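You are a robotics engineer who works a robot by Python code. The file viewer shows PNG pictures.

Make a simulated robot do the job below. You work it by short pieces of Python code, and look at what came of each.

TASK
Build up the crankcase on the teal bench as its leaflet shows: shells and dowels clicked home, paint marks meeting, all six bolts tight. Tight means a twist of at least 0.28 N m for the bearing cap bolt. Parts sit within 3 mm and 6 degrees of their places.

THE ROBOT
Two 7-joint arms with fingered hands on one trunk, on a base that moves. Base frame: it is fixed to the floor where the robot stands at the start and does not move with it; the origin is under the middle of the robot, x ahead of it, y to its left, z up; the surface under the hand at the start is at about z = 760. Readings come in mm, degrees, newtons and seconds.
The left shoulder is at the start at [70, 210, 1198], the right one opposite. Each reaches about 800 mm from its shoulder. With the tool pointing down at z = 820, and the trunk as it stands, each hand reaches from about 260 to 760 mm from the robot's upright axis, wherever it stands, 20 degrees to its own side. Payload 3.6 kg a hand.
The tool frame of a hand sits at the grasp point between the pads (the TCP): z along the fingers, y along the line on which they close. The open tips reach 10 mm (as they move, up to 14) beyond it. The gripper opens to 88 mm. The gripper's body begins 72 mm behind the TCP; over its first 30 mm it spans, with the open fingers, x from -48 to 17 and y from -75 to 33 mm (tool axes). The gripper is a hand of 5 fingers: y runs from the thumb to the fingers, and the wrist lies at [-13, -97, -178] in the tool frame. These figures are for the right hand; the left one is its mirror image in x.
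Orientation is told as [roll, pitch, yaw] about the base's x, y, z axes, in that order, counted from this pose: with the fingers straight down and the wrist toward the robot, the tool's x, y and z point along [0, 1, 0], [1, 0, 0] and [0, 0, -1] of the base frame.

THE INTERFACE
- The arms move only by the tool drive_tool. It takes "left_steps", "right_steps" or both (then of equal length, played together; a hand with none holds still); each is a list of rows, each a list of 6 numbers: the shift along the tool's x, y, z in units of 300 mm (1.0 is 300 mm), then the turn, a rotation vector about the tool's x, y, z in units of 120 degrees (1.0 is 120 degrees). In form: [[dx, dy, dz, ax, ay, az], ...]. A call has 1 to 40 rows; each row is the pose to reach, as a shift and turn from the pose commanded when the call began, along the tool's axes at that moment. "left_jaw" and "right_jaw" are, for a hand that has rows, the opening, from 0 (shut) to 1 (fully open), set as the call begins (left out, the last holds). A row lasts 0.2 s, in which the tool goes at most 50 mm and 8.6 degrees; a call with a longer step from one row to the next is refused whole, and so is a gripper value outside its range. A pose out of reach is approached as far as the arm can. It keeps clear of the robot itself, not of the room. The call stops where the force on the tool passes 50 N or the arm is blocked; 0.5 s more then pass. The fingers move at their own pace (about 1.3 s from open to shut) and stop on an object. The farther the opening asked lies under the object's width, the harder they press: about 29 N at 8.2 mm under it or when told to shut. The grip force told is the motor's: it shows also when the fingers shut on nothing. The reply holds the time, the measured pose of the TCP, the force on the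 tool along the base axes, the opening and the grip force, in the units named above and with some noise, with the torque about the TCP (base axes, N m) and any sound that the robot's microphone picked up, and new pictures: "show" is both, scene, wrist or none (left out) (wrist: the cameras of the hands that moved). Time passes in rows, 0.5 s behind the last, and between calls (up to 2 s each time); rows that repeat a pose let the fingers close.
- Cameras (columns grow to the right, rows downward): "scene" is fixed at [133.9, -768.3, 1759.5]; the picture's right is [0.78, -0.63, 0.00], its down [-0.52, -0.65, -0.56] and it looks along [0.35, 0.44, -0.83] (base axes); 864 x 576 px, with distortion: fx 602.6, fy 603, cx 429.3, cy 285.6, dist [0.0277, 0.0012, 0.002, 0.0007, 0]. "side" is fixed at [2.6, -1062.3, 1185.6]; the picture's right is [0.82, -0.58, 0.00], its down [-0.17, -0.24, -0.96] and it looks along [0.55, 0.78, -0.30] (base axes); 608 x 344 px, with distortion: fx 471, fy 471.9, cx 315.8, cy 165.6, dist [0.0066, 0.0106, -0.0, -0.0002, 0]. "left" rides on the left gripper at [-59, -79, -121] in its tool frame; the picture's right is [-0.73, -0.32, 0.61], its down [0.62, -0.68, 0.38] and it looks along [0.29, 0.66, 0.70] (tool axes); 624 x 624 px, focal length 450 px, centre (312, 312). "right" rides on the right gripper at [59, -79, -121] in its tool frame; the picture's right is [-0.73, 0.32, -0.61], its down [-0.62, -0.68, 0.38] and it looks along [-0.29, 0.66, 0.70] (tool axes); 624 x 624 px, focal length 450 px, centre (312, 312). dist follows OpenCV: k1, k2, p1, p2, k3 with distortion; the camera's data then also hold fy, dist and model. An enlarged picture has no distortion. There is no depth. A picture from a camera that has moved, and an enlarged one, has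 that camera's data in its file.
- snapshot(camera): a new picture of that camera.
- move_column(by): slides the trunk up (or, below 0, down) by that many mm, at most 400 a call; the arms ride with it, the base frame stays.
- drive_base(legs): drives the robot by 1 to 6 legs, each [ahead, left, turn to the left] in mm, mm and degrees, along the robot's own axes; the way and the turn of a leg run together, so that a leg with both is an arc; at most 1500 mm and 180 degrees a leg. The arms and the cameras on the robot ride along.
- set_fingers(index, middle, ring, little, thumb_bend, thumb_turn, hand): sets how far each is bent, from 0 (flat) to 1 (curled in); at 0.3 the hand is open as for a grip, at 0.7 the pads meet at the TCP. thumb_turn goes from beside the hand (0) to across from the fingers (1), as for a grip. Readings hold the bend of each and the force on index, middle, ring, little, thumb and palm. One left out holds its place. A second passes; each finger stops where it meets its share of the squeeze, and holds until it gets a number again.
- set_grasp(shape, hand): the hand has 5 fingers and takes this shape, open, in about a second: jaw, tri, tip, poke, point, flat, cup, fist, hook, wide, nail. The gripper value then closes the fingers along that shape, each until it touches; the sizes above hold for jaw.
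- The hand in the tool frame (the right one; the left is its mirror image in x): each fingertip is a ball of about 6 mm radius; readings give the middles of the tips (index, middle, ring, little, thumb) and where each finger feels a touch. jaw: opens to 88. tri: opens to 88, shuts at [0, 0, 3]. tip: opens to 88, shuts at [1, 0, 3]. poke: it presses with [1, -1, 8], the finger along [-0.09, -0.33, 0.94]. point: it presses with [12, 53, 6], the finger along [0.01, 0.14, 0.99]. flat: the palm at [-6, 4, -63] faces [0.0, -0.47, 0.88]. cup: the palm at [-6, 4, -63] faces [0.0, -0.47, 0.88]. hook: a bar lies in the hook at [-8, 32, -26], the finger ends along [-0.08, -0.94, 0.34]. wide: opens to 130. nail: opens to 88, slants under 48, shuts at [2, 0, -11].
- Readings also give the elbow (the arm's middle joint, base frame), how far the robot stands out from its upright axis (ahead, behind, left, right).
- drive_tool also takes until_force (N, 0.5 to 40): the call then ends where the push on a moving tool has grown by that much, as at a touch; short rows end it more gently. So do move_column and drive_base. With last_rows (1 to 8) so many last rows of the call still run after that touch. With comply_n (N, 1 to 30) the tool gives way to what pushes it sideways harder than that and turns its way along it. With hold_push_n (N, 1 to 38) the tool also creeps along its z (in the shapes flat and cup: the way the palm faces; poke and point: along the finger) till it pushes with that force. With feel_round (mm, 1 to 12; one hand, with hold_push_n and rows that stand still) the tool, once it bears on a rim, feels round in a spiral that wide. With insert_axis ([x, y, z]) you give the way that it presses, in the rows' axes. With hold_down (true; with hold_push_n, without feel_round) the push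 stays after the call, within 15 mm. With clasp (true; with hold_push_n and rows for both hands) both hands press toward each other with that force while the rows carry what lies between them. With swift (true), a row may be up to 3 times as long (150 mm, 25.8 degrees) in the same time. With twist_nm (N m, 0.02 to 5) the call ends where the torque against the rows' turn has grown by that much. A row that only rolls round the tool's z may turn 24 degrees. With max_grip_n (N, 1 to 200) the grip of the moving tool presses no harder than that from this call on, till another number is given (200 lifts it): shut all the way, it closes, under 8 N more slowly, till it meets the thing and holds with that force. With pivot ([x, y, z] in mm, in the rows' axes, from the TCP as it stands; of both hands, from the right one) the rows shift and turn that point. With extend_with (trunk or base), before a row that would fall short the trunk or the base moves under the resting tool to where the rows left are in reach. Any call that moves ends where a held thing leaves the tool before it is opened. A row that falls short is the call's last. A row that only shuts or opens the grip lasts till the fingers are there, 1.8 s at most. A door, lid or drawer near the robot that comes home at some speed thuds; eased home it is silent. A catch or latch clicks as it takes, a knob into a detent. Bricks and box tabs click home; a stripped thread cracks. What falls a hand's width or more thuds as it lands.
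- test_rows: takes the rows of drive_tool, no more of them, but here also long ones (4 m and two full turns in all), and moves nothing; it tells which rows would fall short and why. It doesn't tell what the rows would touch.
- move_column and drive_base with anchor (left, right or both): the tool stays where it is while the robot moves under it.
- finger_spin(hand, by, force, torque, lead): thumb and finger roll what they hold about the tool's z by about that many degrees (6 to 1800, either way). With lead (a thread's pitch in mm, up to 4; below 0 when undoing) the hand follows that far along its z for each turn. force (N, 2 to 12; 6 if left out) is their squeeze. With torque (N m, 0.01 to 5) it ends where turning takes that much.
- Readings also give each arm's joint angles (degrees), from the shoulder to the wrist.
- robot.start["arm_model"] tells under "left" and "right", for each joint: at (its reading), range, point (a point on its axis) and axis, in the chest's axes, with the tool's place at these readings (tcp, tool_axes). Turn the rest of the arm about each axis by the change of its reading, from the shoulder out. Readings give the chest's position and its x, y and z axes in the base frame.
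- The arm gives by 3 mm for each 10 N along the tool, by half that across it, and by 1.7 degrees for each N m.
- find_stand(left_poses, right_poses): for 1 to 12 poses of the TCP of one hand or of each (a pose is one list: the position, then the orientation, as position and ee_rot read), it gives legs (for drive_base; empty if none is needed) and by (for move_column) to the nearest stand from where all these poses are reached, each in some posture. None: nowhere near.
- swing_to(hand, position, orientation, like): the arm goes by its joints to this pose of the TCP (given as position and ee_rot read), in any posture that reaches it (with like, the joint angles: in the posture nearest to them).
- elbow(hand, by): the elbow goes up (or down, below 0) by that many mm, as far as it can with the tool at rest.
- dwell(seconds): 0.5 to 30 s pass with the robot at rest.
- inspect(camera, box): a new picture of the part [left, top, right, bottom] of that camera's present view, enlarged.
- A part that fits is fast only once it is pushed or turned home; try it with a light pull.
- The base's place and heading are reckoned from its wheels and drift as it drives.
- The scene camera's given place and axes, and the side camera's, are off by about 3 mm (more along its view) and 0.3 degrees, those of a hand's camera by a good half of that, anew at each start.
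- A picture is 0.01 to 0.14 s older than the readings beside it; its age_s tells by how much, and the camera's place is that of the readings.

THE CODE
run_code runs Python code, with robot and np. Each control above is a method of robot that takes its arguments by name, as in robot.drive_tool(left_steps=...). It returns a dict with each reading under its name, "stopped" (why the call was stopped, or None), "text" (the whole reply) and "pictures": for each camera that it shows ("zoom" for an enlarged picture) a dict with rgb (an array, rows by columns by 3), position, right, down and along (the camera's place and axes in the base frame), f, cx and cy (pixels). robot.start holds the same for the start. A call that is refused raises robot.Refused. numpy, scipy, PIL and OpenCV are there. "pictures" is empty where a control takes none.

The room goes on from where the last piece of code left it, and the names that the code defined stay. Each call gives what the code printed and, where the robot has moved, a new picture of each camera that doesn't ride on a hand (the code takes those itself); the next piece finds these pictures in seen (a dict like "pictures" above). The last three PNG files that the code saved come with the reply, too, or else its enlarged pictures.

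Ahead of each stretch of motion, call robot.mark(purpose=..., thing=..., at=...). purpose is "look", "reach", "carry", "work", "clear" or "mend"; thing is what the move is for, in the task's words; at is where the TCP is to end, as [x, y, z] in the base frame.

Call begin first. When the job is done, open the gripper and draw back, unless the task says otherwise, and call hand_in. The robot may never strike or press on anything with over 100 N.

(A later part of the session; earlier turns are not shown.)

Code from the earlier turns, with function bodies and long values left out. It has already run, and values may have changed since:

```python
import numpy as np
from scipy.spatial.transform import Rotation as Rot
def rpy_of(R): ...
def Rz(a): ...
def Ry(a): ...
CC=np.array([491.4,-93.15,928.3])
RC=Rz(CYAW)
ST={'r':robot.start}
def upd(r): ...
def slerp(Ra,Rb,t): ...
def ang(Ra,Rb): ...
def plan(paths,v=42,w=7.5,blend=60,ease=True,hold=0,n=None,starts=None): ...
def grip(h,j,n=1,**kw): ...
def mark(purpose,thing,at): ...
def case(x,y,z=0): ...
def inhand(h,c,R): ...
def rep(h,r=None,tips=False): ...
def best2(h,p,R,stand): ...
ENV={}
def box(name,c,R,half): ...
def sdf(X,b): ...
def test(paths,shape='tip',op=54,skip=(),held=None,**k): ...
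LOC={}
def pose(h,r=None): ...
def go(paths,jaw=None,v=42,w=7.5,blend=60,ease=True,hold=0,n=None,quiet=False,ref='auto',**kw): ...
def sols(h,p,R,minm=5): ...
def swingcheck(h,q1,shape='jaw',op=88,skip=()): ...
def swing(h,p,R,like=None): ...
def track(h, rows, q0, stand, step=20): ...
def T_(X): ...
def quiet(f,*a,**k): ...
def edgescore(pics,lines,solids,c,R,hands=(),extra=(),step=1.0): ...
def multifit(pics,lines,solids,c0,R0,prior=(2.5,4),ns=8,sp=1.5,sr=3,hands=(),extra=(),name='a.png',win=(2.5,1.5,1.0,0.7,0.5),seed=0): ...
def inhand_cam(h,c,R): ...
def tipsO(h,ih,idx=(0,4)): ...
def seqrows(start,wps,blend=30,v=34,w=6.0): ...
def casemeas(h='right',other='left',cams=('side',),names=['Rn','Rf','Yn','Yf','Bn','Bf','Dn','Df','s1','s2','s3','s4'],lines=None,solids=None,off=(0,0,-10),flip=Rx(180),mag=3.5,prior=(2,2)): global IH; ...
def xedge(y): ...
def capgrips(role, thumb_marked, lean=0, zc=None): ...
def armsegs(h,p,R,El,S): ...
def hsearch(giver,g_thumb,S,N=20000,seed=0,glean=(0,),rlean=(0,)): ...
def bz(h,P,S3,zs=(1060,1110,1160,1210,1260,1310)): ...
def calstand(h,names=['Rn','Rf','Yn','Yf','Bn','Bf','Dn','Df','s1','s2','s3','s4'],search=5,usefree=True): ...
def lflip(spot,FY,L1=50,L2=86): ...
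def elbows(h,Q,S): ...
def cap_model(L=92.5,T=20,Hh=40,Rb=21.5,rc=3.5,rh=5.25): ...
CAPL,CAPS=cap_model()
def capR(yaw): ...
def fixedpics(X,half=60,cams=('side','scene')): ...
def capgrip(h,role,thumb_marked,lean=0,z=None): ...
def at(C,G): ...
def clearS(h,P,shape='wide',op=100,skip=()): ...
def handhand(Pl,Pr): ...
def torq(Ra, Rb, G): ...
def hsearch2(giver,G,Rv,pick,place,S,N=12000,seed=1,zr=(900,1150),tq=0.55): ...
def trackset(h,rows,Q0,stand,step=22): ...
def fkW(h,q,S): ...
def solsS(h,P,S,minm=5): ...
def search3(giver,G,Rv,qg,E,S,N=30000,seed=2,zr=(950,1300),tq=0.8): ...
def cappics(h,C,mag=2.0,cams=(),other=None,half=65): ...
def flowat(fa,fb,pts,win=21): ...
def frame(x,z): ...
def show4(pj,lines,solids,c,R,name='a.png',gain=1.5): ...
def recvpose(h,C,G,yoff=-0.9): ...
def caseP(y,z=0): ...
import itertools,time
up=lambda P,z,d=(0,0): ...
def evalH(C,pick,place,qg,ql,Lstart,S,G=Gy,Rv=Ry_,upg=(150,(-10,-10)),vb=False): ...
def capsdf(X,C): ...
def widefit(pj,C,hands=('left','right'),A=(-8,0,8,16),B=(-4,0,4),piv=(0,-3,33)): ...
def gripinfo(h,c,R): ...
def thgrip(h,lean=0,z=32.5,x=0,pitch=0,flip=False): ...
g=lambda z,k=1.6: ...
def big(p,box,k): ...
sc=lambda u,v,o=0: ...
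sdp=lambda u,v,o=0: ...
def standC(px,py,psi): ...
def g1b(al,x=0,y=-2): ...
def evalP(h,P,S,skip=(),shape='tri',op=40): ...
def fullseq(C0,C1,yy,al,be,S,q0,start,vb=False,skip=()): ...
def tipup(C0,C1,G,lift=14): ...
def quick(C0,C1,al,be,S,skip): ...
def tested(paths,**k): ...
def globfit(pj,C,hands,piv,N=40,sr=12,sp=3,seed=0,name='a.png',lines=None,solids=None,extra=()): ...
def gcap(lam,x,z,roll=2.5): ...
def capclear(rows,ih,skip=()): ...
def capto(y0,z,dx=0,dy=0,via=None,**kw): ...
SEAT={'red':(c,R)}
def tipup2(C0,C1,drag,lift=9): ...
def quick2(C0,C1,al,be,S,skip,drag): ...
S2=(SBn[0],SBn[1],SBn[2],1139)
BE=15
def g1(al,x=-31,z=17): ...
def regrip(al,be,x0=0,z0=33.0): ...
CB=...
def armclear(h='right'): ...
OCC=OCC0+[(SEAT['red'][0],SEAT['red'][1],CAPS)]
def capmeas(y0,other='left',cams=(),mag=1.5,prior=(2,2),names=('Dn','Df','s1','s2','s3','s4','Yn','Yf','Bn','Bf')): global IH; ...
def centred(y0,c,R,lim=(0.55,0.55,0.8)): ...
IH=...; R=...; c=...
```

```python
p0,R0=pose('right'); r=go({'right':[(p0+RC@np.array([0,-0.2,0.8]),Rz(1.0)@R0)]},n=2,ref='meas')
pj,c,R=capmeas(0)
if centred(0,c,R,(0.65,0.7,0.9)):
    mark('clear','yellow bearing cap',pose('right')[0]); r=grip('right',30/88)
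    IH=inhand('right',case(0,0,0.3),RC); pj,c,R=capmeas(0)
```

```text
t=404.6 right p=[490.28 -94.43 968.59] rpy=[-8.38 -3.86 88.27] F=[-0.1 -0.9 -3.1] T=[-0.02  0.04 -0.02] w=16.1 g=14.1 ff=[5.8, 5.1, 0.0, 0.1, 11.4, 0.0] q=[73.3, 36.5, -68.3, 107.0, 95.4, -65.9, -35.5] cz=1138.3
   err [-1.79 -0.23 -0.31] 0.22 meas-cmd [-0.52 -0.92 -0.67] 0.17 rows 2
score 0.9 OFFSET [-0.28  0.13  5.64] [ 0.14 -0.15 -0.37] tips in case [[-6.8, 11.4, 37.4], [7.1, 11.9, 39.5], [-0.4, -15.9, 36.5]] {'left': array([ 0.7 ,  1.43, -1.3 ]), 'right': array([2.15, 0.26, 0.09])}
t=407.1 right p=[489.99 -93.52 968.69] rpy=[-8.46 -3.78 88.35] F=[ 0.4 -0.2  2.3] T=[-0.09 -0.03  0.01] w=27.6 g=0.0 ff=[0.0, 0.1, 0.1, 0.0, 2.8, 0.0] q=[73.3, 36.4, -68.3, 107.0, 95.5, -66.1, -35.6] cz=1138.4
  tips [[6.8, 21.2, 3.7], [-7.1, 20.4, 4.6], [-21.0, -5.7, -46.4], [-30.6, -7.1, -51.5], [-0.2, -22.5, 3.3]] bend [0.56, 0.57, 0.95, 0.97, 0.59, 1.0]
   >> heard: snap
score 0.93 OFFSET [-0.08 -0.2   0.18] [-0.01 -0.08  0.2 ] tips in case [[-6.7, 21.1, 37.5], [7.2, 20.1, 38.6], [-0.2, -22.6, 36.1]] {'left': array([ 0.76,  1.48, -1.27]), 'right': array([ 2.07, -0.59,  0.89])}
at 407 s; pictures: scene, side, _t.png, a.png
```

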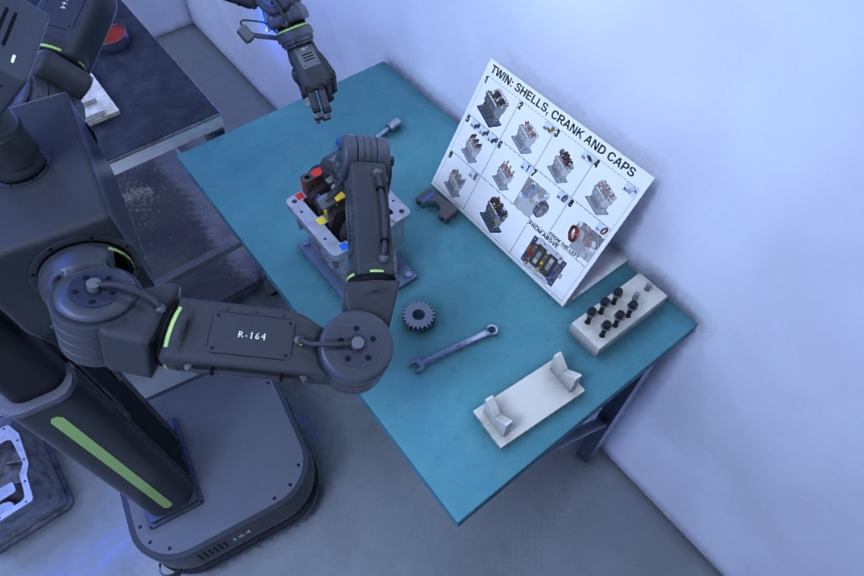

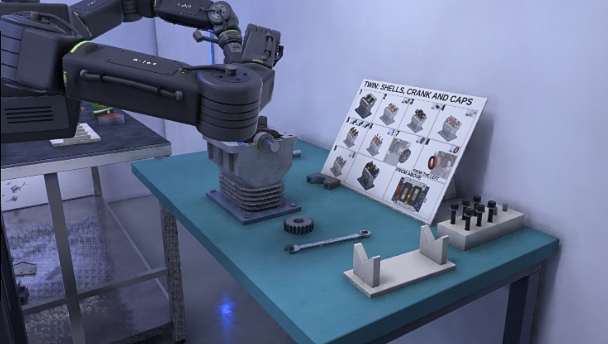

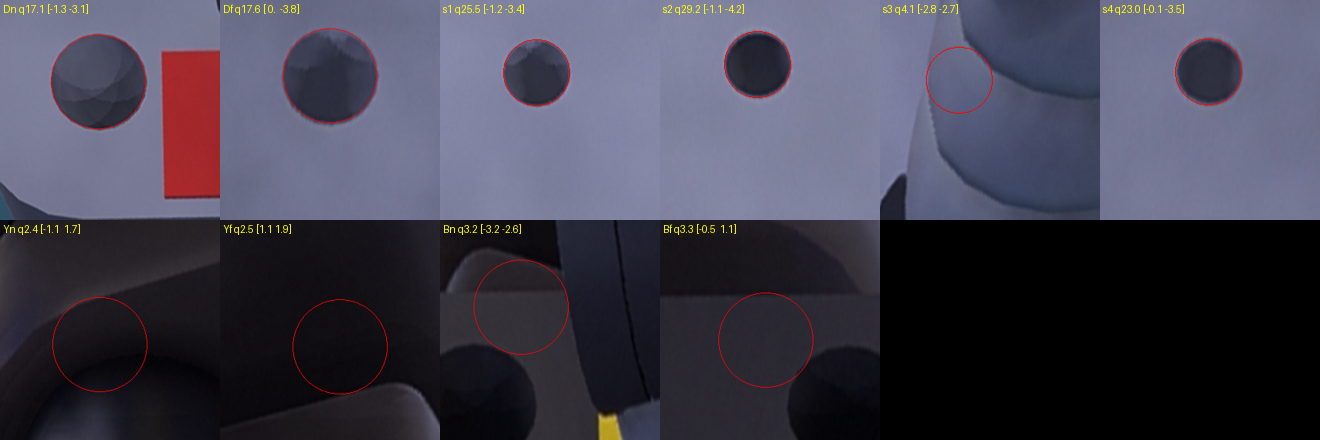

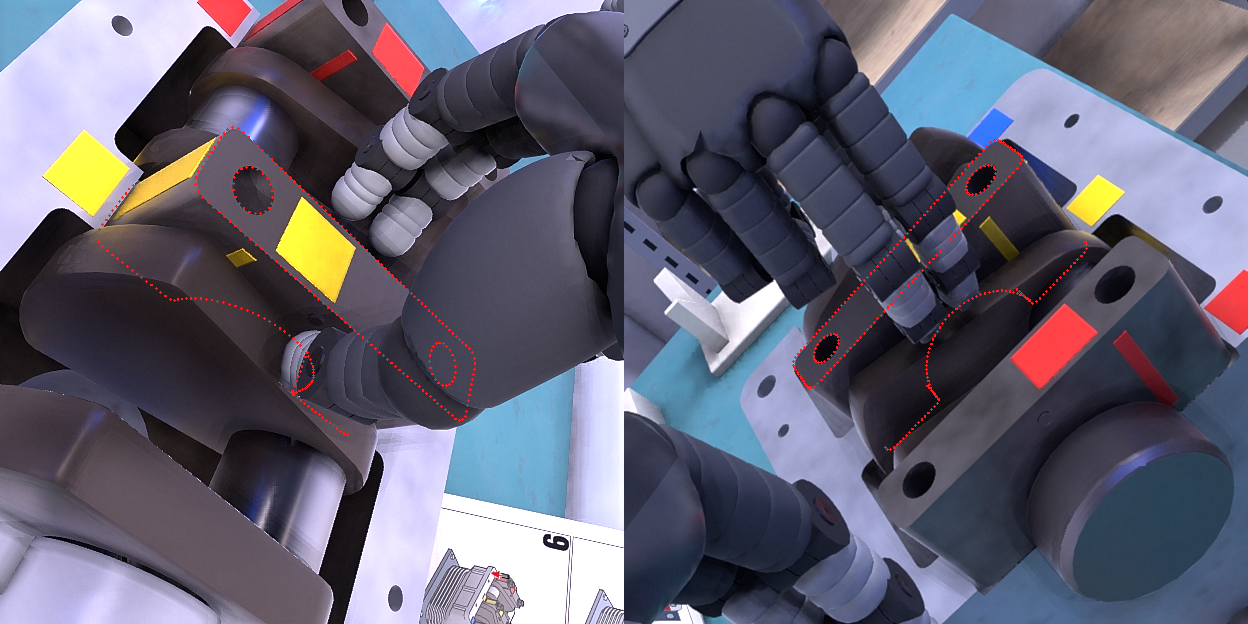

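```python
SEAT['yellow']=(c,R); OCC=OCC+[(c,R,CAPS)]; box('capY',case(0,0,20),RC,(46.3,10.5,20.3))
def triP(h,op):
    y=op/2+6.5; S=[]
    def seg(a,b,r,n=4): S.extend([list(np.array(a,float)+(np.array(b,float)-a)*t)+[r] for t in np.linspace(0,1,n)])
    seg([0,-y,2],[0,-0.75*y-13,-12],7.5,3); seg([0,-0.75*y-13,-12],[0,-0.3*y-28,-45],9); seg([0,-0.3*y-28,-45],[0,-30,-75],14,3)
    for x in(7,-7): seg([x,y,3],[x,0.8*y+14,-11],7.2,3); seg([x,0.8*y+14,-11],[x+2,0.45*y+27,-30],8,3); seg([x+2,0.45*y+27,-30],[x+6,22,-68],8.5)
    for x,z in((-23,-32),(-36,-38)): seg([x,0,z],[x,27,z],7.5)
    for x in(-35,-14,6): seg([x,18,-68],[x,-45,-108],15,5)
    seg([-13,-97,-178],[-13,-48,-113],46,4); S.append([-13,-97,-178,56]); S.append([62.5,-87,-129,27])
    S=np.array(S,float)
    if h=='left': S[:,0]*=-1
    return S
def clr(h,P,op,skip=(),n=3):
    S=triP(h,op); S[-1,3]=18; X=P[0]+S[:,:3]@P[1].T; return sorted((round(float((sdf(X,b)-S[:,3]).min()),1),k) for k,b in ENV.items() if k not in skip)[:n]
def g1b(al,x=0,y=-2.5,dyaw=0):
    zt=np.array([np.sin(np.radians(al)),np.cos(np.radians(al)),0]); yt=np.array([0,0,1.]); R=np.c_[np.cross(yt,zt),yt,zt]; R=Ry(-dyaw)@R
    return np.array([x,y,31.2])-R@np.array([0,0,3.]),R
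for al in(28,33,38,43):
    for dy in(0,-8,-16):
        P=at(CB,g1b(al,dyaw=dy)); print(al,dy,rpy_of(P[1]),round(best2('left',*P,S2)[0]),clr('left',P,30,('blucap',),4))
```

```text
28 0 [-27.95  -1.51   7.98] 39 [(-20.1, 'flange'), (-7.4, 'body'), (-1.4, 'leaflet'), (3.4, 'bench')]
28 -8 [-27.74  -1.48  -0.03] 39 [(-3.3, 'leaflet'), (-3.0, 'flange'), (3.4, 'bench'), (8.9, 'body')]
28 -16 [-27.53  -1.43  -8.03] 38 [(-4.6, 'leaflet'), (3.4, 'bench'), (15.7, 'flange'), (27.2, 'body')]
33 0 [-32.95  -1.51   7.98] 40 [(-15.7, 'flange'), (-4.7, 'body'), (-1.9, 'leaflet'), (2.9, 'bench')]
33 -8 [-32.74  -1.48  -0.03] 40 [(-3.8, 'leaflet'), (2.9, 'bench'), (4.5, 'flange'), (14.9, 'body')]
33 -16 [-32.53  -1.43  -8.03] 39 [(-5.3, 'leaflet'), (2.9, 'bench'), (24.9, 'flange'), (35.2, 'body')]
38 0 [-37.95  -1.51   7.98] 42 [(-7.0, 'flange'), (-2.4, 'leaflet'), (0.7, 'body'), (2.4, 'bench')]
38 -8 [-37.74  -1.48  -0.03] 41 [(-4.4, 'leaflet'), (2.4, 'bench'), (14.0, 'flange'), (22.3, 'body')]
38 -16 [-37.53  -1.43  -8.03] 40 [(-5.9, 'leaflet'), (2.4, 'bench'), (35.1, 'flange'), (44.0, 'body')]
43 0 [-42.95  -1.51   7.98] 43 [(-3.0, 'leaflet'), (1.9, 'bench'), (4.4, 'flange'), (7.4, 'body')]
43 -8 [-42.74  -1.48  -0.03] 42 [(-5.1, 'leaflet'), (1.9, 'bench'), (25.1, 'flange'), (30.2, 'body')]
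43 -16 [-42.53  -1.43  -8.03] 40 [(-6.7, 'leaflet'), (1.9, 'bench'), (46.2, 'flange'), (52.7, 'body')]
at 407 s; pictures: none, as the robot has not moved
```

```python
def g1c(al,x=-33,y=-2.7,dyaw=0):
    zt=np.array([np.sin(np.radians(al)),np.cos(np.radians(al)),0]); yt=np.array([0,0,1.]); R=np.c_[np.cross(yt,zt),yt,zt]; R=Ry(-dyaw)@R
    return np.array([x,y,20.15])-R@np.array([0,0,3.]),R
for al in(20,25,30,35):
    for dy in(0,-4):
        P=at(CB,g1c(al,dyaw=dy)); print(al,dy,rpy_of(P[1]),round(best2('left',*P,S2)[0]),clr('left',P,52,('blucap',),4))
res=[]
for px,py,psi in itertools.product((385,400,415),(-250,-275,-300,-330),(-45,-35,-25,-15)):
    C=standC(px,py,psi); Pl=at(C,g1c(28)); Pr=at(C,gcap(-15,0,31.6)); el=evalP('left',Pl,S2,('blucap',),op=52); er=evalP('right',Pr,S2,('blucap',),op=44)
    res.append((min(min(el),er[0],er[1]+15,er[2]),px,py,psi,np.round(el).tolist(),np.round(er).tolist()))
for t in sorted(res,key=lambda t:-t[0])[:10]: print(t)
```

```text
20 0 [-19.95  -1.51   7.98] 41 [(-26.8, 'flange'), (-13.1, 'body'), (4.5, 'bench'), (5.6, 'leaflet')]
20 -4 [-19.84  -1.5    3.97] 42 [(-18.6, 'flange'), (-6.0, 'body'), (4.5, 'bench'), (4.7, 'leaflet')]
25 0 [-24.95  -1.51   7.98] 44 [(-17.1, 'flange'), (-8.3, 'body'), (3.9, 'bench'), (5.3, 'leaflet')]
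25 -4 [-24.84  -1.5    3.97] 45 [(-7.9, 'flange'), (0.6, 'body'), (4.0, 'bench'), (4.3, 'leaflet')]
30 0 [-29.95  -1.51   7.98] 47 [(-5.7, 'flange'), (0.1, 'body'), (3.4, 'bench'), (4.9, 'leaflet')]
30 -4 [-29.84  -1.5    3.97] 47 [(3.4, 'bench'), (3.7, 'flange'), (3.8, 'leaflet'), (9.9, 'body')]
35 0 [-34.95  -1.51   7.98] 49 [(2.9, 'bench'), (4.4, 'leaflet'), (6.1, 'flange'), (10.3, 'body')]
35 -4 [-34.84  -1.5    3.97] 49 [(2.9, 'bench'), (3.3, 'leaflet'), (15.5, 'flange'), (20.3, 'body')]
(np.float64(30.399145103089666), 400, -250, -25, [34.0, 30.0, 54.0], [30.0, 35.0, 132.0])
(np.float64(30.150313665706307), 400, -275, -25, [30.0, 31.0, 36.0], [33.0, 21.0, 131.0])
(np.float64(29.562672372223005), 385, -275, -25, [30.0, 46.0, 51.0], [32.0, 35.0, 144.0])
(np.float64(28.843375887955006), 385, -250, -25, [32.0, 39.0, 64.0], [29.0, 46.0, 144.0])
(27.579396229316316, 385, -300, -35, [29.0, 34.0, 28.0], [29.0, 36.0, 160.0])
(np.float64(26.345324910979798), 385, -275, -35, [33.0, 29.0, 29.0], [26.0, 46.0, 162.0])
(np.float64(25.755745909848144), 415, -250, -15, [26.0, 28.0, 62.0], [38.0, 14.0, 99.0])
(np.float64(25.59130579697168), 400, -300, -25, [26.0, 39.0, 32.0], [36.0, 17.0, 130.0])
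(np.float64(25.030255463112752), 385, -300, -25, [25.0, 53.0, 44.0], [35.0, 31.0, 142.0])
(np.float64(24.57113377370456), 400, -275, -15, [25.0, 48.0, 63.0], [40.0, 13.0, 112.0])
at 407 s; pictures: none, as the robot has not moved
```

```python
C1b=standC(395,-265,-25); AB=40
G1b=g1c(AB,x=-34,y=-0.8); P1=at(CB,G1b); preL=(P1[0]-P1[1][:,2]*40+np.array([-4,0,12.]),P1[1])
def tipupB(C0,C1):
    E=np.array([46.3,10,20.15]); e0=C0[0]+C0[1]@E; piv=np.array([-34,0,20.15]); out=[]
    # turn about the cap's z (the pinch axis), far end on the bench; the pinch moves straight up
    g0=C0[0]+C0[1]@piv
    for th in(15,35,55):
        R=C0[1]@Rz(th); e=e0+[0,0,th*0.04]; c=e-R@E; g=c+R@piv; c=c+np.r_[(g0-g)[:2]+np.array([-0.25,0.2])*th,0]; out.append((c,R))
    R55=out[-1][1]
    for u,g in((0.15,(680,-35,930)),(0.45,(620,-75,1065)),(0.75,(480,-180,1075)),(0.95,(400,-258,985)),(1,None)):
        R=slerp(R55,C1[1],u); out.append((np.array(g,float)-R@piv,R) if g else (C1[0]+[0,0,9],R))
    return out
print((CB[1]@Rz(90))[:,0])
Cs_=tipupB(CB,C1b); wpc=[at(C,G1b) for C in Cs_]
G2=gcap(-BE,0,31.6); P2=at(C1b,G2); waitR=(P2[0]+C1b[1][:,2]*55+[0,0,12],P2[1])
p0,R0=pose('right'); wpR=[(p0+[0,0,35],R0),(np.array([440,-230,1010.]),slerp(R0,waitR[1],0.35)),(np.array([385,-330,900.]),slerp(R0,waitR[1],0.85)),waitR]
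pl,Rl=pose('left'); wpL=[(np.array([650,60,930.]),slerp(Rl,preL[1],0.7)),preL]
Pp=test({'right':wpR,'left':wpL},{'right':'tri','left':'tip'},{'right':44,'left':52},skip=('blucap',),v=36,w=7,blend=40)
v,Q=track('left',Pp['left'],ST['r']['left_joint angles'],S2); print(v,Q[-1].round()); 
rows=seqrows(P1,wpc,blend=30,v=32); v,Q=track('left',rows,Q[-1],S2); print(len(rows),v); print(Q[::4].round(),Q[-1].round())
print([clr('left',P,40,('blucap','bench'),1)[0] for P in rows[::2]])
ihb=(G1b[1].T@(-G1b[0]),G1b[1].T); print(capclear(rows[8:-3],ihb,skip=('blucap','bench')))
print([min((round(float((sdf(armsegs('left',*P,fkW('left',qq,S2)[2][3],S2)[4:9],bx)-np.array([65,55,48,48,48])).min())),k) for k,bx in ENV.items()) for P,qq in zip(rows[::3],Q[::3])])
print(min(handhand(P,waitR) for P in rows))
```

```text
[ 0.03  0.   -1.  ]
22 rows: ['every row is in reach']
right hand clearance {'crankin': (8.3, 0, (0, -28, 3)), 'sh': (20.8, 0, (0, -28, 3)), 'capY': (13.1, 0, (0, -28, 3)), 'bench': (21.8, 21, (-38, 27, -33))} 
   arm (min,max over elbow, row) {} 
   margins [38, 36, 34, 33, 31, 30, 29, 28, 28, 27, 27, 27, 26, 27, 27, 27, 27, 28, 29, 31, 32, 33]
left hand clearance {'flange': (9.2, 21, (-62, -87, -129))} 
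   arm (min,max over elbow, row) {} 
   margins [25, 27, 28, 31, 33, 35, 38, 40, 41, 44, 46, 47, 47, 47, 48, 49, 51, 54, 54, 53, 52, 52]
-999.0 [ 29.  -2.  -2.  78.  17. -56.  31.]
36 15.422974823978834
[[  33.    6.  -21.   67.   20.  -45.   46.]
 [  72.   22.  -93.   70.   39.  -53.   90.]
 [  92.    5. -125.   60.   66.  -60.   87.]
 [ 109.    8. -129.   80.   65.  -63.   79.]
 [ 118.   17. -122.   98.   57.  -61.   67.]
 [ 124.   20. -116.  109.   53.  -56.   55.]
 [ 123.   16. -109.  118.   48.  -55.   47.]
 [ 115.    5. -109.  119.   34.  -51.   43.]
 [ 102.   -4. -120.  113.   13.  -47.   46.]] [  95.   -7. -126.  108.    3.  -46.   50.]
[(9.4, 'leaflet'), (-9.7, 'flange'), (-12.2, 'flange'), (6.9, 'capR'), (16.4, 'crankin'), (28.2, 'flange'), (42.9, 'capY'), (59.1, 'flange'), (79.7, 'capR'), (97.8, 'capR'), (93.1, 'capY'), (90.6, 'capY'), (99.8, 'capY'), (83.3, 'crankin'), (64.8, 'crankin'), (54.9, 'flange'), (33.5, 'flange'), (19.5, 'flange')]
(23.6, 'leaflet', 0)
[(23, 'kflange'), (14, 'kflange'), (12, 'capR'), (30, 'capR'), (100, 'capR'), (150, 'capR'), (197, 'capR'), (206, 'capR'), (213, 'capR'), (187, 'capR'), (140, 'capY'), (77, 'flange')]
44.697008668815904
at 407 s; pictures: scene, side
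```

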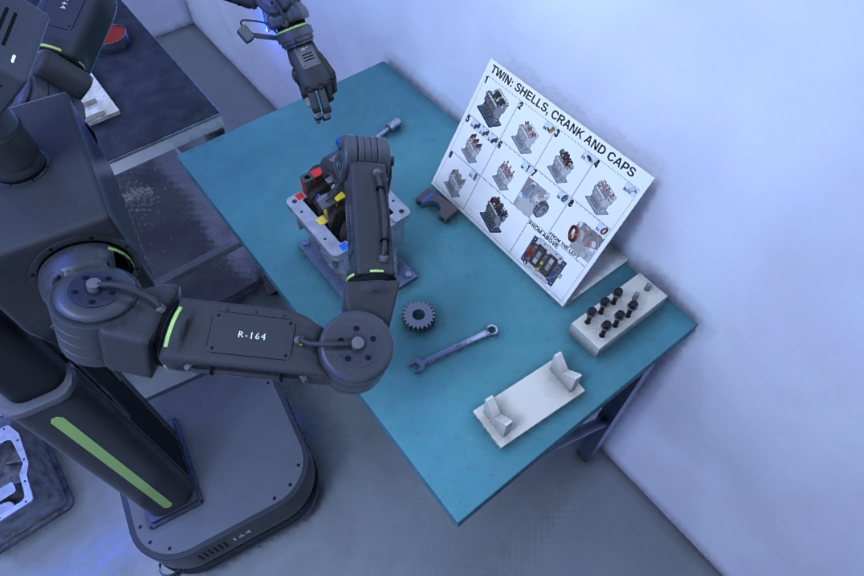

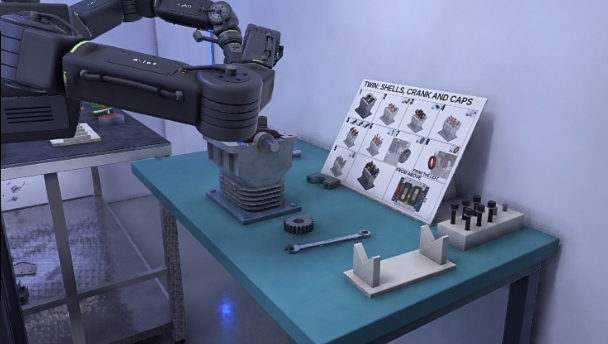

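```python
def tipupB(C0,C1,D=((8,-4,45),(22,-6,85),(42,-6,105),(58,-10,108))):
    E=np.array([46.3,10,20.15]); e0=C0[0]+C0[1]@E; piv=np.array([-34,0,20.15]); out=[]; g0=C0[0]+C0[1]@piv; m=-C0[1][:,0]
    for th,dx,dm in D:
        R=C0[1]@Rz(th); c=e0+[0,0,th*0.04]-R@E; g=c+R@piv; c=c+np.r_[(g0+m*dm+[dx*0,0,0]-g)[:2],0]; out.append((c,R))
    R55=out[-1][1]
    for u,g in((0.12,(690,45,940)),(0.42,(620,-30,1068)),(0.75,(480,-180,1078)),(0.95,(400,-258,985)),(1,None)):
        R=slerp(R55,C1[1],u); out.append((np.array(g,float)-R@piv,R) if g else (C1[0]+[0,0,9],R))
    return out
AB=44; G1b=g1c(AB,x=-34,y=-0.8); P1=at(CB,G1b); preL=(P1[0]-P1[1][:,2]*40+np.array([-3,6,8.]),P1[1]); ihb=(G1b[1].T@(-G1b[0]),G1b[1].T)
print(clr('left',P1,52,('blucap',),4),clr('left',preL,52,('blucap',),4))
wpc=[at(C,G1b) for C in tipupB(CB,C1b)]; rows=seqrows(P1,wpc,blend=25,v=32)
for q_,m_,e_ in sols('left',*preL,minm=25)[::3]: print(q_.round(),round(m_),e_.round())
q1=best2('left',*P1,S2)[1]; v,Q=track('left',rows,q1,S2); print(len(rows),v,q1.round()); print(Q[::5].round(),Q[-1].round())
print([clr('left',P,40,('blucap','bench'),1)[0] for P in rows[:16]])
print([min((round(float((sdf(armsegs('left',*P,fkW('left',qq,S2)[2][3],S2)[4:9],bx)-np.array([65,55,48,48,48])).min())),k) for k,bx in ENV.items()) for P,qq in zip(rows[::3],Q[::3])])
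print(capclear(rows[:-3],ihb,skip=('blucap','bench')))
```

```text
[(0.1, 'bench'), (2.5, 'leaflet'), (19.5, 'flange'), (29.2, 'body')] [(23.3, 'flange'), (29.8, 'leaflet'), (36.9, 'bench'), (37.5, 'body')]
[ 28.   4.  -7.  78.  25. -51.  35.] 27 [308. 183. 880.]
[ 29.  11. -17.  78.  29. -48.  44.] 33 [318. 215. 887.]
[ 32.  18. -27.  78.  32. -44.  53.] 37 [330. 244. 900.]
[ 36.  24. -38.  78.  34. -40.  63.] 41 [345. 270. 919.]
[ 42.  29. -50.  78.  35. -36.  73.] 45 [360. 289. 943.]
[ 49.  33. -64.  78.  34. -31.  85.] 50 [376. 303. 971.]
[ 58.  36. -78.  78.  32. -27.  98.] 54 [ 392.  310. 1000.]
[ 67.  36. -93.  78.  26. -23. 114.] 54 [ 406.  309. 1032.]
[  76.   35. -107.   78.   18.  -20.  134.] 38 [ 420.  302. 1063.]
37 17.334141102913094 [ 61.  27. -89.  66.  24. -20. 112.]
[[  62.   29.  -89.   68.   27.  -23.  108.]
 [  85.   34. -112.   81.   45.  -45.   98.]
 [ 100.   19. -129.   78.   62.  -63.   85.]
 [ 118.   25. -126.   98.   59.  -61.   71.]
 [ 126.   27. -118.  111.   58.  -56.   54.]
 [ 121.   18. -105.  118.   52.  -55.   42.]
 [ 110.    4. -107.  117.   36.  -48.   35.]
 [  92.   -2. -120.  108.   12.  -43.   38.]] [  91.   -3. -121.  107.   10.  -43.   39.]
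[(10.0, 'leaflet'), (17.9, 'flange'), (20.3, 'flange'), (21.3, 'flange'), (21.4, 'flange'), (21.5, 'flange'), (22.4, 'flange'), (24.1, 'flange'), (25.1, 'flange'), (23.0, 'capR'), (29.0, 'flange'), (46.6, 'flange'), (55.7, 'capR'), (67.1, 'capR'), (77.9, 'capR'), (80.0, 'flange')]
[(61, 'kflange'), (84, 'kflange'), (76, 'kflange'), (58, 'capR'), (112, 'capR'), (164, 'capR'), (208, 'capR'), (217, 'capR'), (216, 'capR'), (204, 'capR'), (161, 'capY'), (92, 'capY'), (52, 'flange')]
(9.4, 'leaflet', 0)
at 407 s; pictures: none, as the robot has not moved
```

```python
qlike=[q for q,m,e in sols('left',*preL,minm=25)]; qlike=min(qlike,key=lambda q:np.abs(q-[62,36,-85,78,30,-25,105]).sum())
swingcheck('left',qlike,'tip',52,skip=('blucap',))
mark('clear','yellow bearing cap',waitR[0])
upd(robot.set_grasp(shape='tip',hand='left'))
Pp,rows=plan({'right':wpR},v=36,w=7,blend=40); n=len(rows['right_steps'])
r=upd(robot.drive_tool(right_steps=rows['right_steps'],left_steps=[[0]*6]*n,right_jaw=44/88,left_jaw=52/88)) if False else None
r=go({'right':wpR,'left':[pose('left')]},jaw={'left':52/88},v=36,w=7,blend=40,ref='meas')
```

```text
[[ 543.   81. 1014.]
 [ 561.   22. 1016.]
 [ 587.  -24. 1019.]
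 [ 622.  -52. 1015.]
 [ 661.  -62.  994.]
 [ 694.  -56.  953.]
 [ 712.  -37.  889.]
 [ 704.  -13.  809.]]
left hand clearance {'kflange': (55.3, 12, (-62, -87, -129)), 'capR': (37.6, 12, (-62, -87, -129)), 'crankin': (49.6, 13, (-62, -87, -129)), 'sh': (65.2, 13, (-62, -87, -129)), 'flange': (15.2, 14, (-62, -87, -129)), 'capY': (78.0, 3, (0, 32, 3)), 'body': (29.5, 14, (-62, -87, -129)), 'leaflet': (30.5, 14, (0, 32, 3)), 'bench': (40.5, 14, (0, -32, 3)), 'twrench': (53.3, 14, (35, 18, -68)), 'seal': (71.1, 14, (13, -48, -113))} 
   arm (min,max over elbow, row) {} 
   margins []
t=413.3 right p=[ 366.19 -327.14  817.14] rpy=[ 75.11   2.41 -25.64] F=[0.2 0.2 0.1] T=[-0.03  0.02  0.  ] w=29.8 g=0.1 ff=[0.0, 0.1, 0.0, 0.0, 0.1, 0.0] q=[-37.3, 48.9, 7.0, 111.5, 141.2, -24.1, -20.5] cz=1138.4
   err [0.6  0.93 0.18] 0.13 meas-cmd [-2.26 -0.49  0.26] 0.2 rows 22
t=413.3 left p=[ 545.94   79.98 1012.67] rpy=[  0.35   0.24 -95.09] F=[ 0.9 -0.6  0.3] T=[-0.01 -0.01 -0.02] w=55.2 g=0.0 ff=[0.1, 0.0, 0.1, 0.1, 0.0, 0.1] q=[121.4, 51.6, -122.8, 100.4, -42.7, 55.0, 124.5] cz=1138.4
   err [-0.22 -0.08  0.35] 0.06 meas-cmd [-0.29 -0.11  0.48] 0.07 rows 22
at 413 s; pictures: scene, side
```

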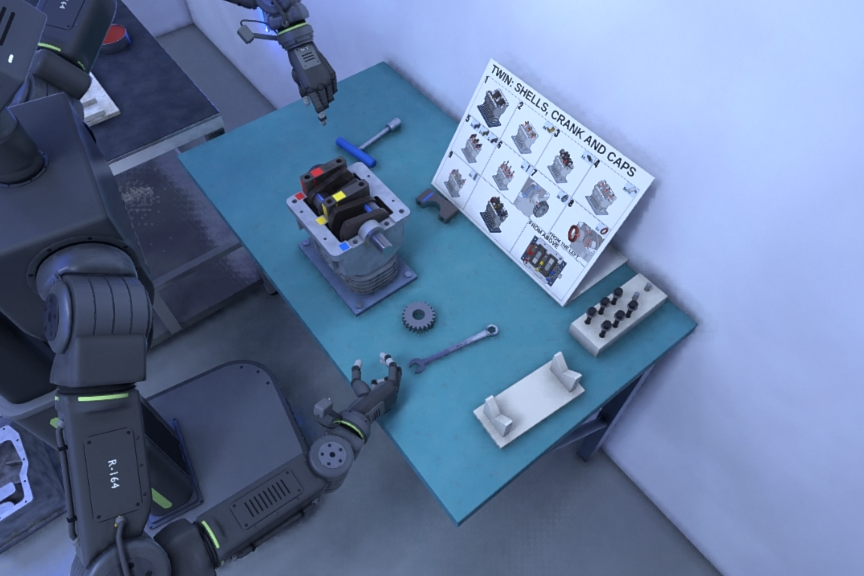

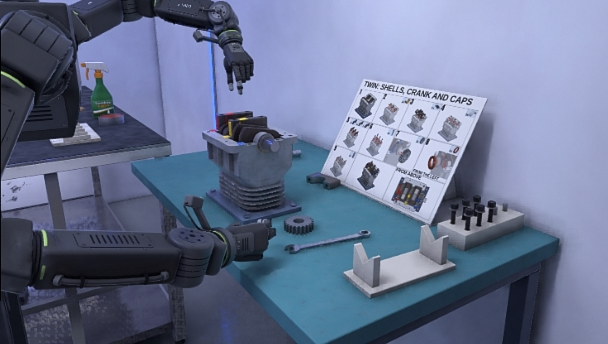

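```python
preL2=(preL[0]+np.array([-2,10,15.]),preL[1]); mark('mend','blue bearing cap',preL2[0])
swing('left',*preL2,like=qlike); print(armclear('left'))
pj=cappics('left',CB,mag=1.8,cams=('scene','side'),half=70)
c,R=multifit(pj[1:],CAPL,CAPS,*CB,hands=('left',),name='b.png',ns=2,prior=(1,1,0.3,0.2,0.2,1))
cr,Rr=multifit([pj[0]],CAPL,CAPS,c,R,prior=(3,3,2,0.1,0.1,0.3),sr=0.1,sp=2,ns=8,hands=('left',),name='a.png'); print('hand cam only',cr-c,ang(R,Rr),ST['r']['left_fingertips'])
```

```text
t=415.5 left p=[701.17  -3.2  823.54] rpy=[-43.98  -1.37   8.02] F=[-0.1 -0.9  0.9] T=[-0.03  0.03  0.02] w=55.3 g=0.0 ff=[0.1, 0.1, 0.0, 0.1, 0.0, 0.0] q=[61.8, 39.2, -83.1, 81.5, 31.9, -26.6, 103.0] cz=1139.8
   err [-0.1   0.53 -0.23]
[(71, 'kflange'), (77, 'flange'), (79, 'body')]
scores [np.float64(0.91), np.float64(0.91)]
   0.906 [696.04 -85.32 768.17] [-88.38   0.04 -82.04]
   0.906 [696.04 -85.31 768.16] [-88.35   0.04 -82.03]
edgefit [696.04 -85.31 768.16] [-88.37   0.04 -82.04] d [ 0.    0.01 -0.01  0.   -0.01  0.  ] n [292, 293] med 0.08
scores [np.float64(0.91), np.float64(0.91), np.float64(0.91), np.float64(0.91), np.float64(0.5), np.float64(0.49), np.float64(0.35), np.float64(0.29)]
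   0.907 [694.66 -86.32 769.48] [-88.44  -0.12 -81.97]
   0.907 [694.68 -86.34 769.45] [-88.42  -0.12 -81.98]
   0.907 [694.69 -86.37 769.42] [-88.4   -0.12 -81.98]
edgefit [694.68 -86.34 769.46] [-88.44  -0.13 -81.97] d [ 0.01 -0.02 -0.02 -0.01  0.   -0.  ] n [290] med 0.06
hand cam only [-1.37 -1.02  1.3 ] 0.19153880092297995 [[0.3, 32.2, 3.7], [7.9, -2.9, -39.3], [21.5, -5.0, -46.5], [31.4, -6.8, -52.4], [-0.2, -33.3, 2.7]]
at 415 s; pictures: scene, side, b.png, a.png
```

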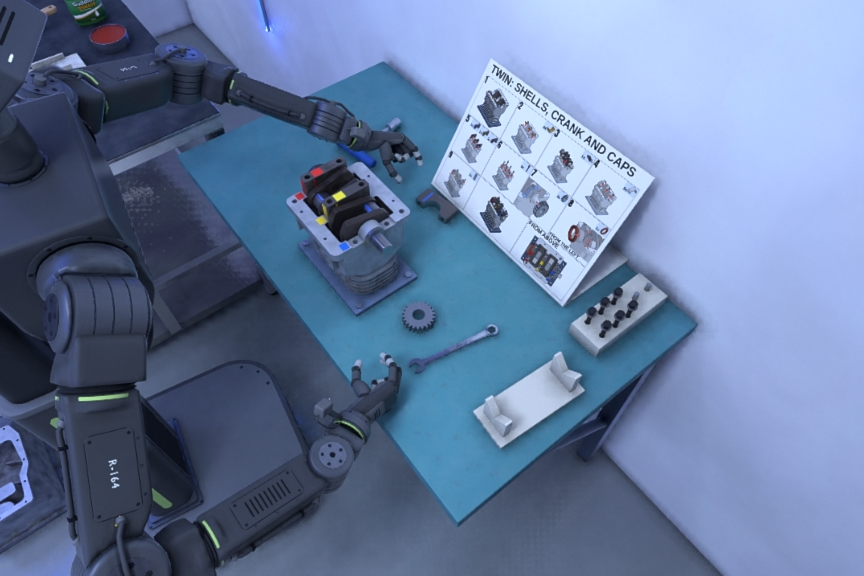

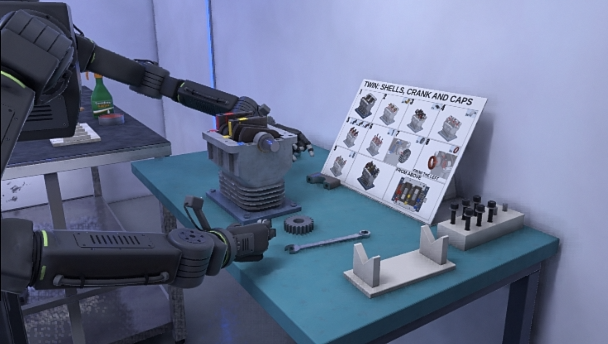

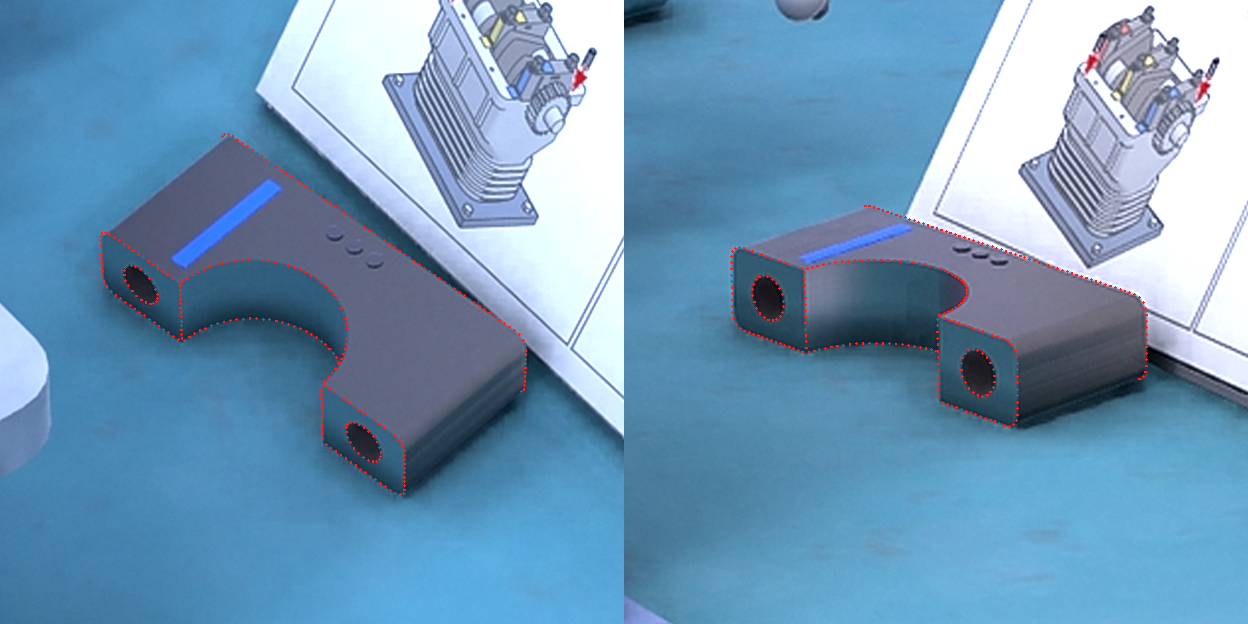

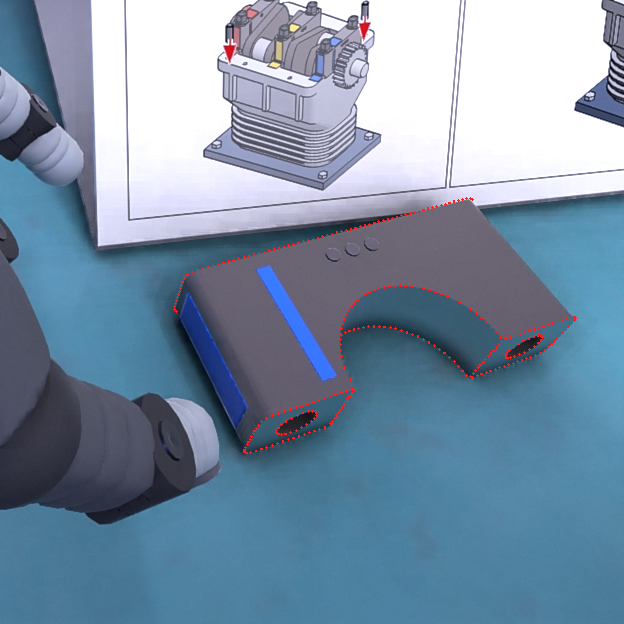

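```python
Cb_=(cr,Rr); G1b=g1c(AB,x=-34,y=-1.0); T=recvpose('left',Cb_,G1b,yoff=0.8); via=(T[0]-T[1][:,2]*25+np.array([-1,0,5.]),T[1])
mark('mend','blue bearing cap',T[0])
r=go({'left':[via,T]},v=16,ref='meas',blend=10); print(armclear('left'))
pj=cappics('left',Cb_,mag=1.8,cams=('scene','side'),half=70)
cr,Rr=multifit([pj[0]],CAPL,CAPS,*Cb_,prior=(2,2,2,0.1,0.1,0.3),sr=0.1,sp=1,ns=4,hands=('left',),name='a.png'); print(tipsO('left',inhand_cam('left',cr,Rr),(0,4)))
show4(pj[1:],CAPL,CAPS,c,R,name='b.png')
```

```text
t=417.6 left p=[708.27 -49.81 774.01] rpy=[-44.07  -1.64   7.99] F=[ 0.2 -0.1  0.3] T=[ 0.01  0.   -0.03] w=55.3 g=0.1 ff=[0.0, 0.0, 0.1, 0.1, 0.1, 0.1] q=[56.6, 27.8, -80.3, 68.2, 25.1, -23.2, 103.9] cz=1139.8
   err [ 0.12 -0.85  0.52] 0.04 meas-cmd [-0.03 -0.73  0.54] 0.18 rows 7
[(34, 'body'), (35, 'flange'), (41, 'kflange')]
scores [np.float64(0.85), np.float64(0.85), np.float64(0.85), np.float64(0.5)]
   0.853 [695.08 -86.91 768.76] [-88.45  -0.13 -81.89]
   0.852 [695.1  -86.93 768.71] [-88.41  -0.13 -81.89]
   0.85 [695.14 -86.94 768.66] [-88.41  -0.25 -81.96]
edgefit [695.08 -86.92 768.75] [-88.46  -0.13 -81.89] d [ 0.01 -0.01 -0.01 -0.    0.01  0.  ] n [244] med 0.07
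[[-32.56  -1.69  51.27]
 [-32.92  -2.69 -14.23]]
at 418 s; pictures: scene, side, a.png, b.png
```

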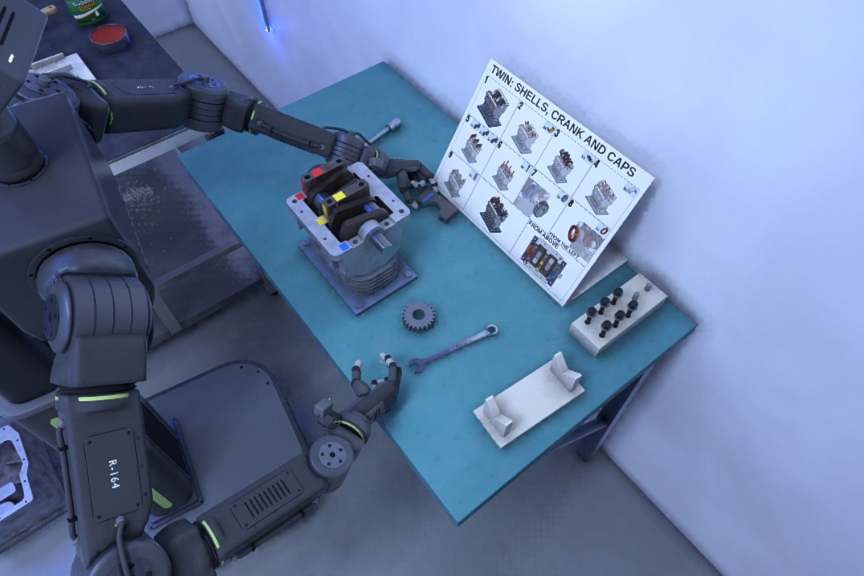

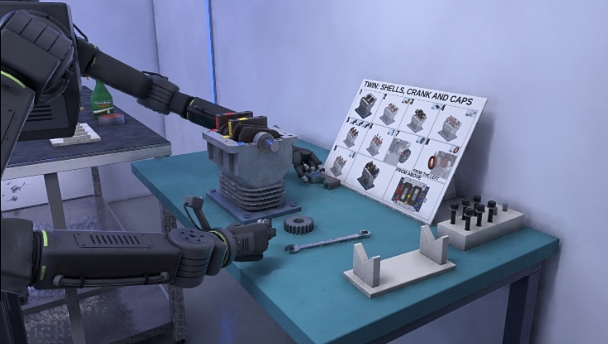

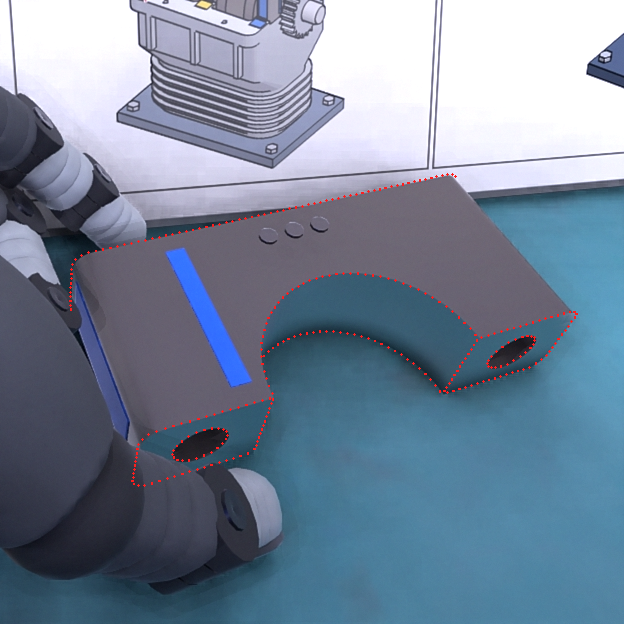

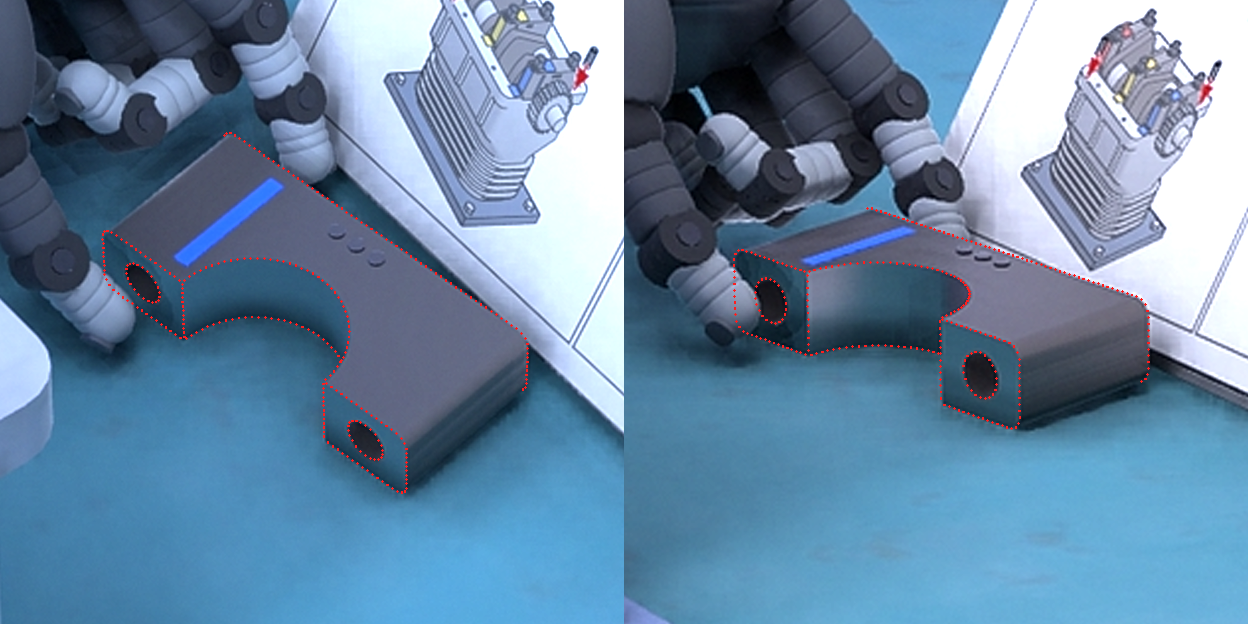

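```python
Cb_=(cr,Rr); p0,R0=pose('left'); d=Rr@np.array([-1.3,1.3,1.0])
r=go({'left':[(p0+d,R0)]},jaw={'left':0.2},n=1,hold=5,ref='meas',max_grip_n=12); rep('left',tips=True)
pj=cappics('left',Cb_,mag=1.8,cams=('scene','side'),half=70)
cr,Rr=multifit([pj[0]],CAPL,CAPS,*Cb_,prior=(2,2,2,1,1,2),sr=0.7,sp=1,ns=6,hands=('left',),name='a.png'); IHl=gripinfo('left',cr,Rr)
c,R=multifit(pj[1:],CAPL,CAPS,c,R,prior=(2,2),sr=0.7,sp=1,ns=4,hands=('left',),name='b.png')
```

```text
t=419.4 left p=[708.94 -47.65 771.62] rpy=[-44.15  -1.64   7.98] F=[1.1 0.8 0.6] T=[-0.03  0.03  0.06] w=29.7 g=12.3 ff=[15.9, 0.0, 0.0, 0.0, 12.4, 0.0] q=[56.3, 27.9, -80.2, 67.9, 25.0, -22.7, 103.9] cz=1139.8
   err [-0.17  0.73 -1.12] 0.08 meas-cmd [-0.26  0.51 -1.17] 0.16 rows 6
t=419.4 left p=[708.94 -47.65 771.62] rpy=[-44.15  -1.64   7.98] F=[1.1 0.8 0.6] T=[-0.03  0.03  0.06] w=29.7 g=12.3 ff=[15.9, 0.0, 0.0, 0.0, 12.4, 0.0] q=[56.3, 27.9, -80.2, 67.9, 25.0, -22.7, 103.9] cz=1139.8
  tips [[-0.8, 18.5, 3.0], [6.6, -1.8, -46.7], [20.6, -6.6, -53.3], [31.1, -5.4, -57.2], [-0.6, -22.1, 2.4]] bend [0.58, 0.99, 1.0, 1.0, 0.56, 1.0]
scores [np.float64(0.85), np.float64(0.85), np.float64(0.85), np.float64(0.85), np.float64(0.85), np.float64(0.68)]
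   0.852 [693.89 -86.1  769.52] [-88.85  -0.03 -82.61]
   0.852 [693.9  -86.1  769.51] [-88.85  -0.04 -82.61]
   0.851 [693.89 -86.1  769.51] [-88.84  -0.06 -82.62]
edgefit [693.89 -86.09 769.53] [-88.85  -0.04 -82.61] d [-0.01  0.    0.01 -0.01  0.   -0.01] n [221] med 0.06
left tips [[-33.8, -1.0, 38.5], [-73.5, -31.3, 17.6], [-88.1, -26.3, 12.7], [-33.9, -1.0, -2.1]] 
    touch [[-35.8, -3.6, 38.8], None, None, None, [-38.1, -4.2, 0.4]] [15.9, 0.0, 0.0, 0.0, 12.4, 0.0] 
    ih [-24.29 -20.39  26.72] [  89.01  -44.11 -179.15]
scores [np.float64(0.91), np.float64(0.91), np.float64(0.91), np.float64(0.91)]
   0.906 [695.51 -84.66 768.33] [-88.56   0.3  -82.37]
   0.906 [695.51 -84.66 768.33] [-88.56   0.3  -82.37]
   0.906 [695.51 -84.66 768.33] [-88.56   0.3  -82.37]
edgefit [695.51 -84.66 768.33] [-88.56   0.3  -82.37] d [-0. -0.  0.  0. -0.  0.] n [240, 244] med 0.07
at 419 s; pictures: scene, side, a.png, b.png
```

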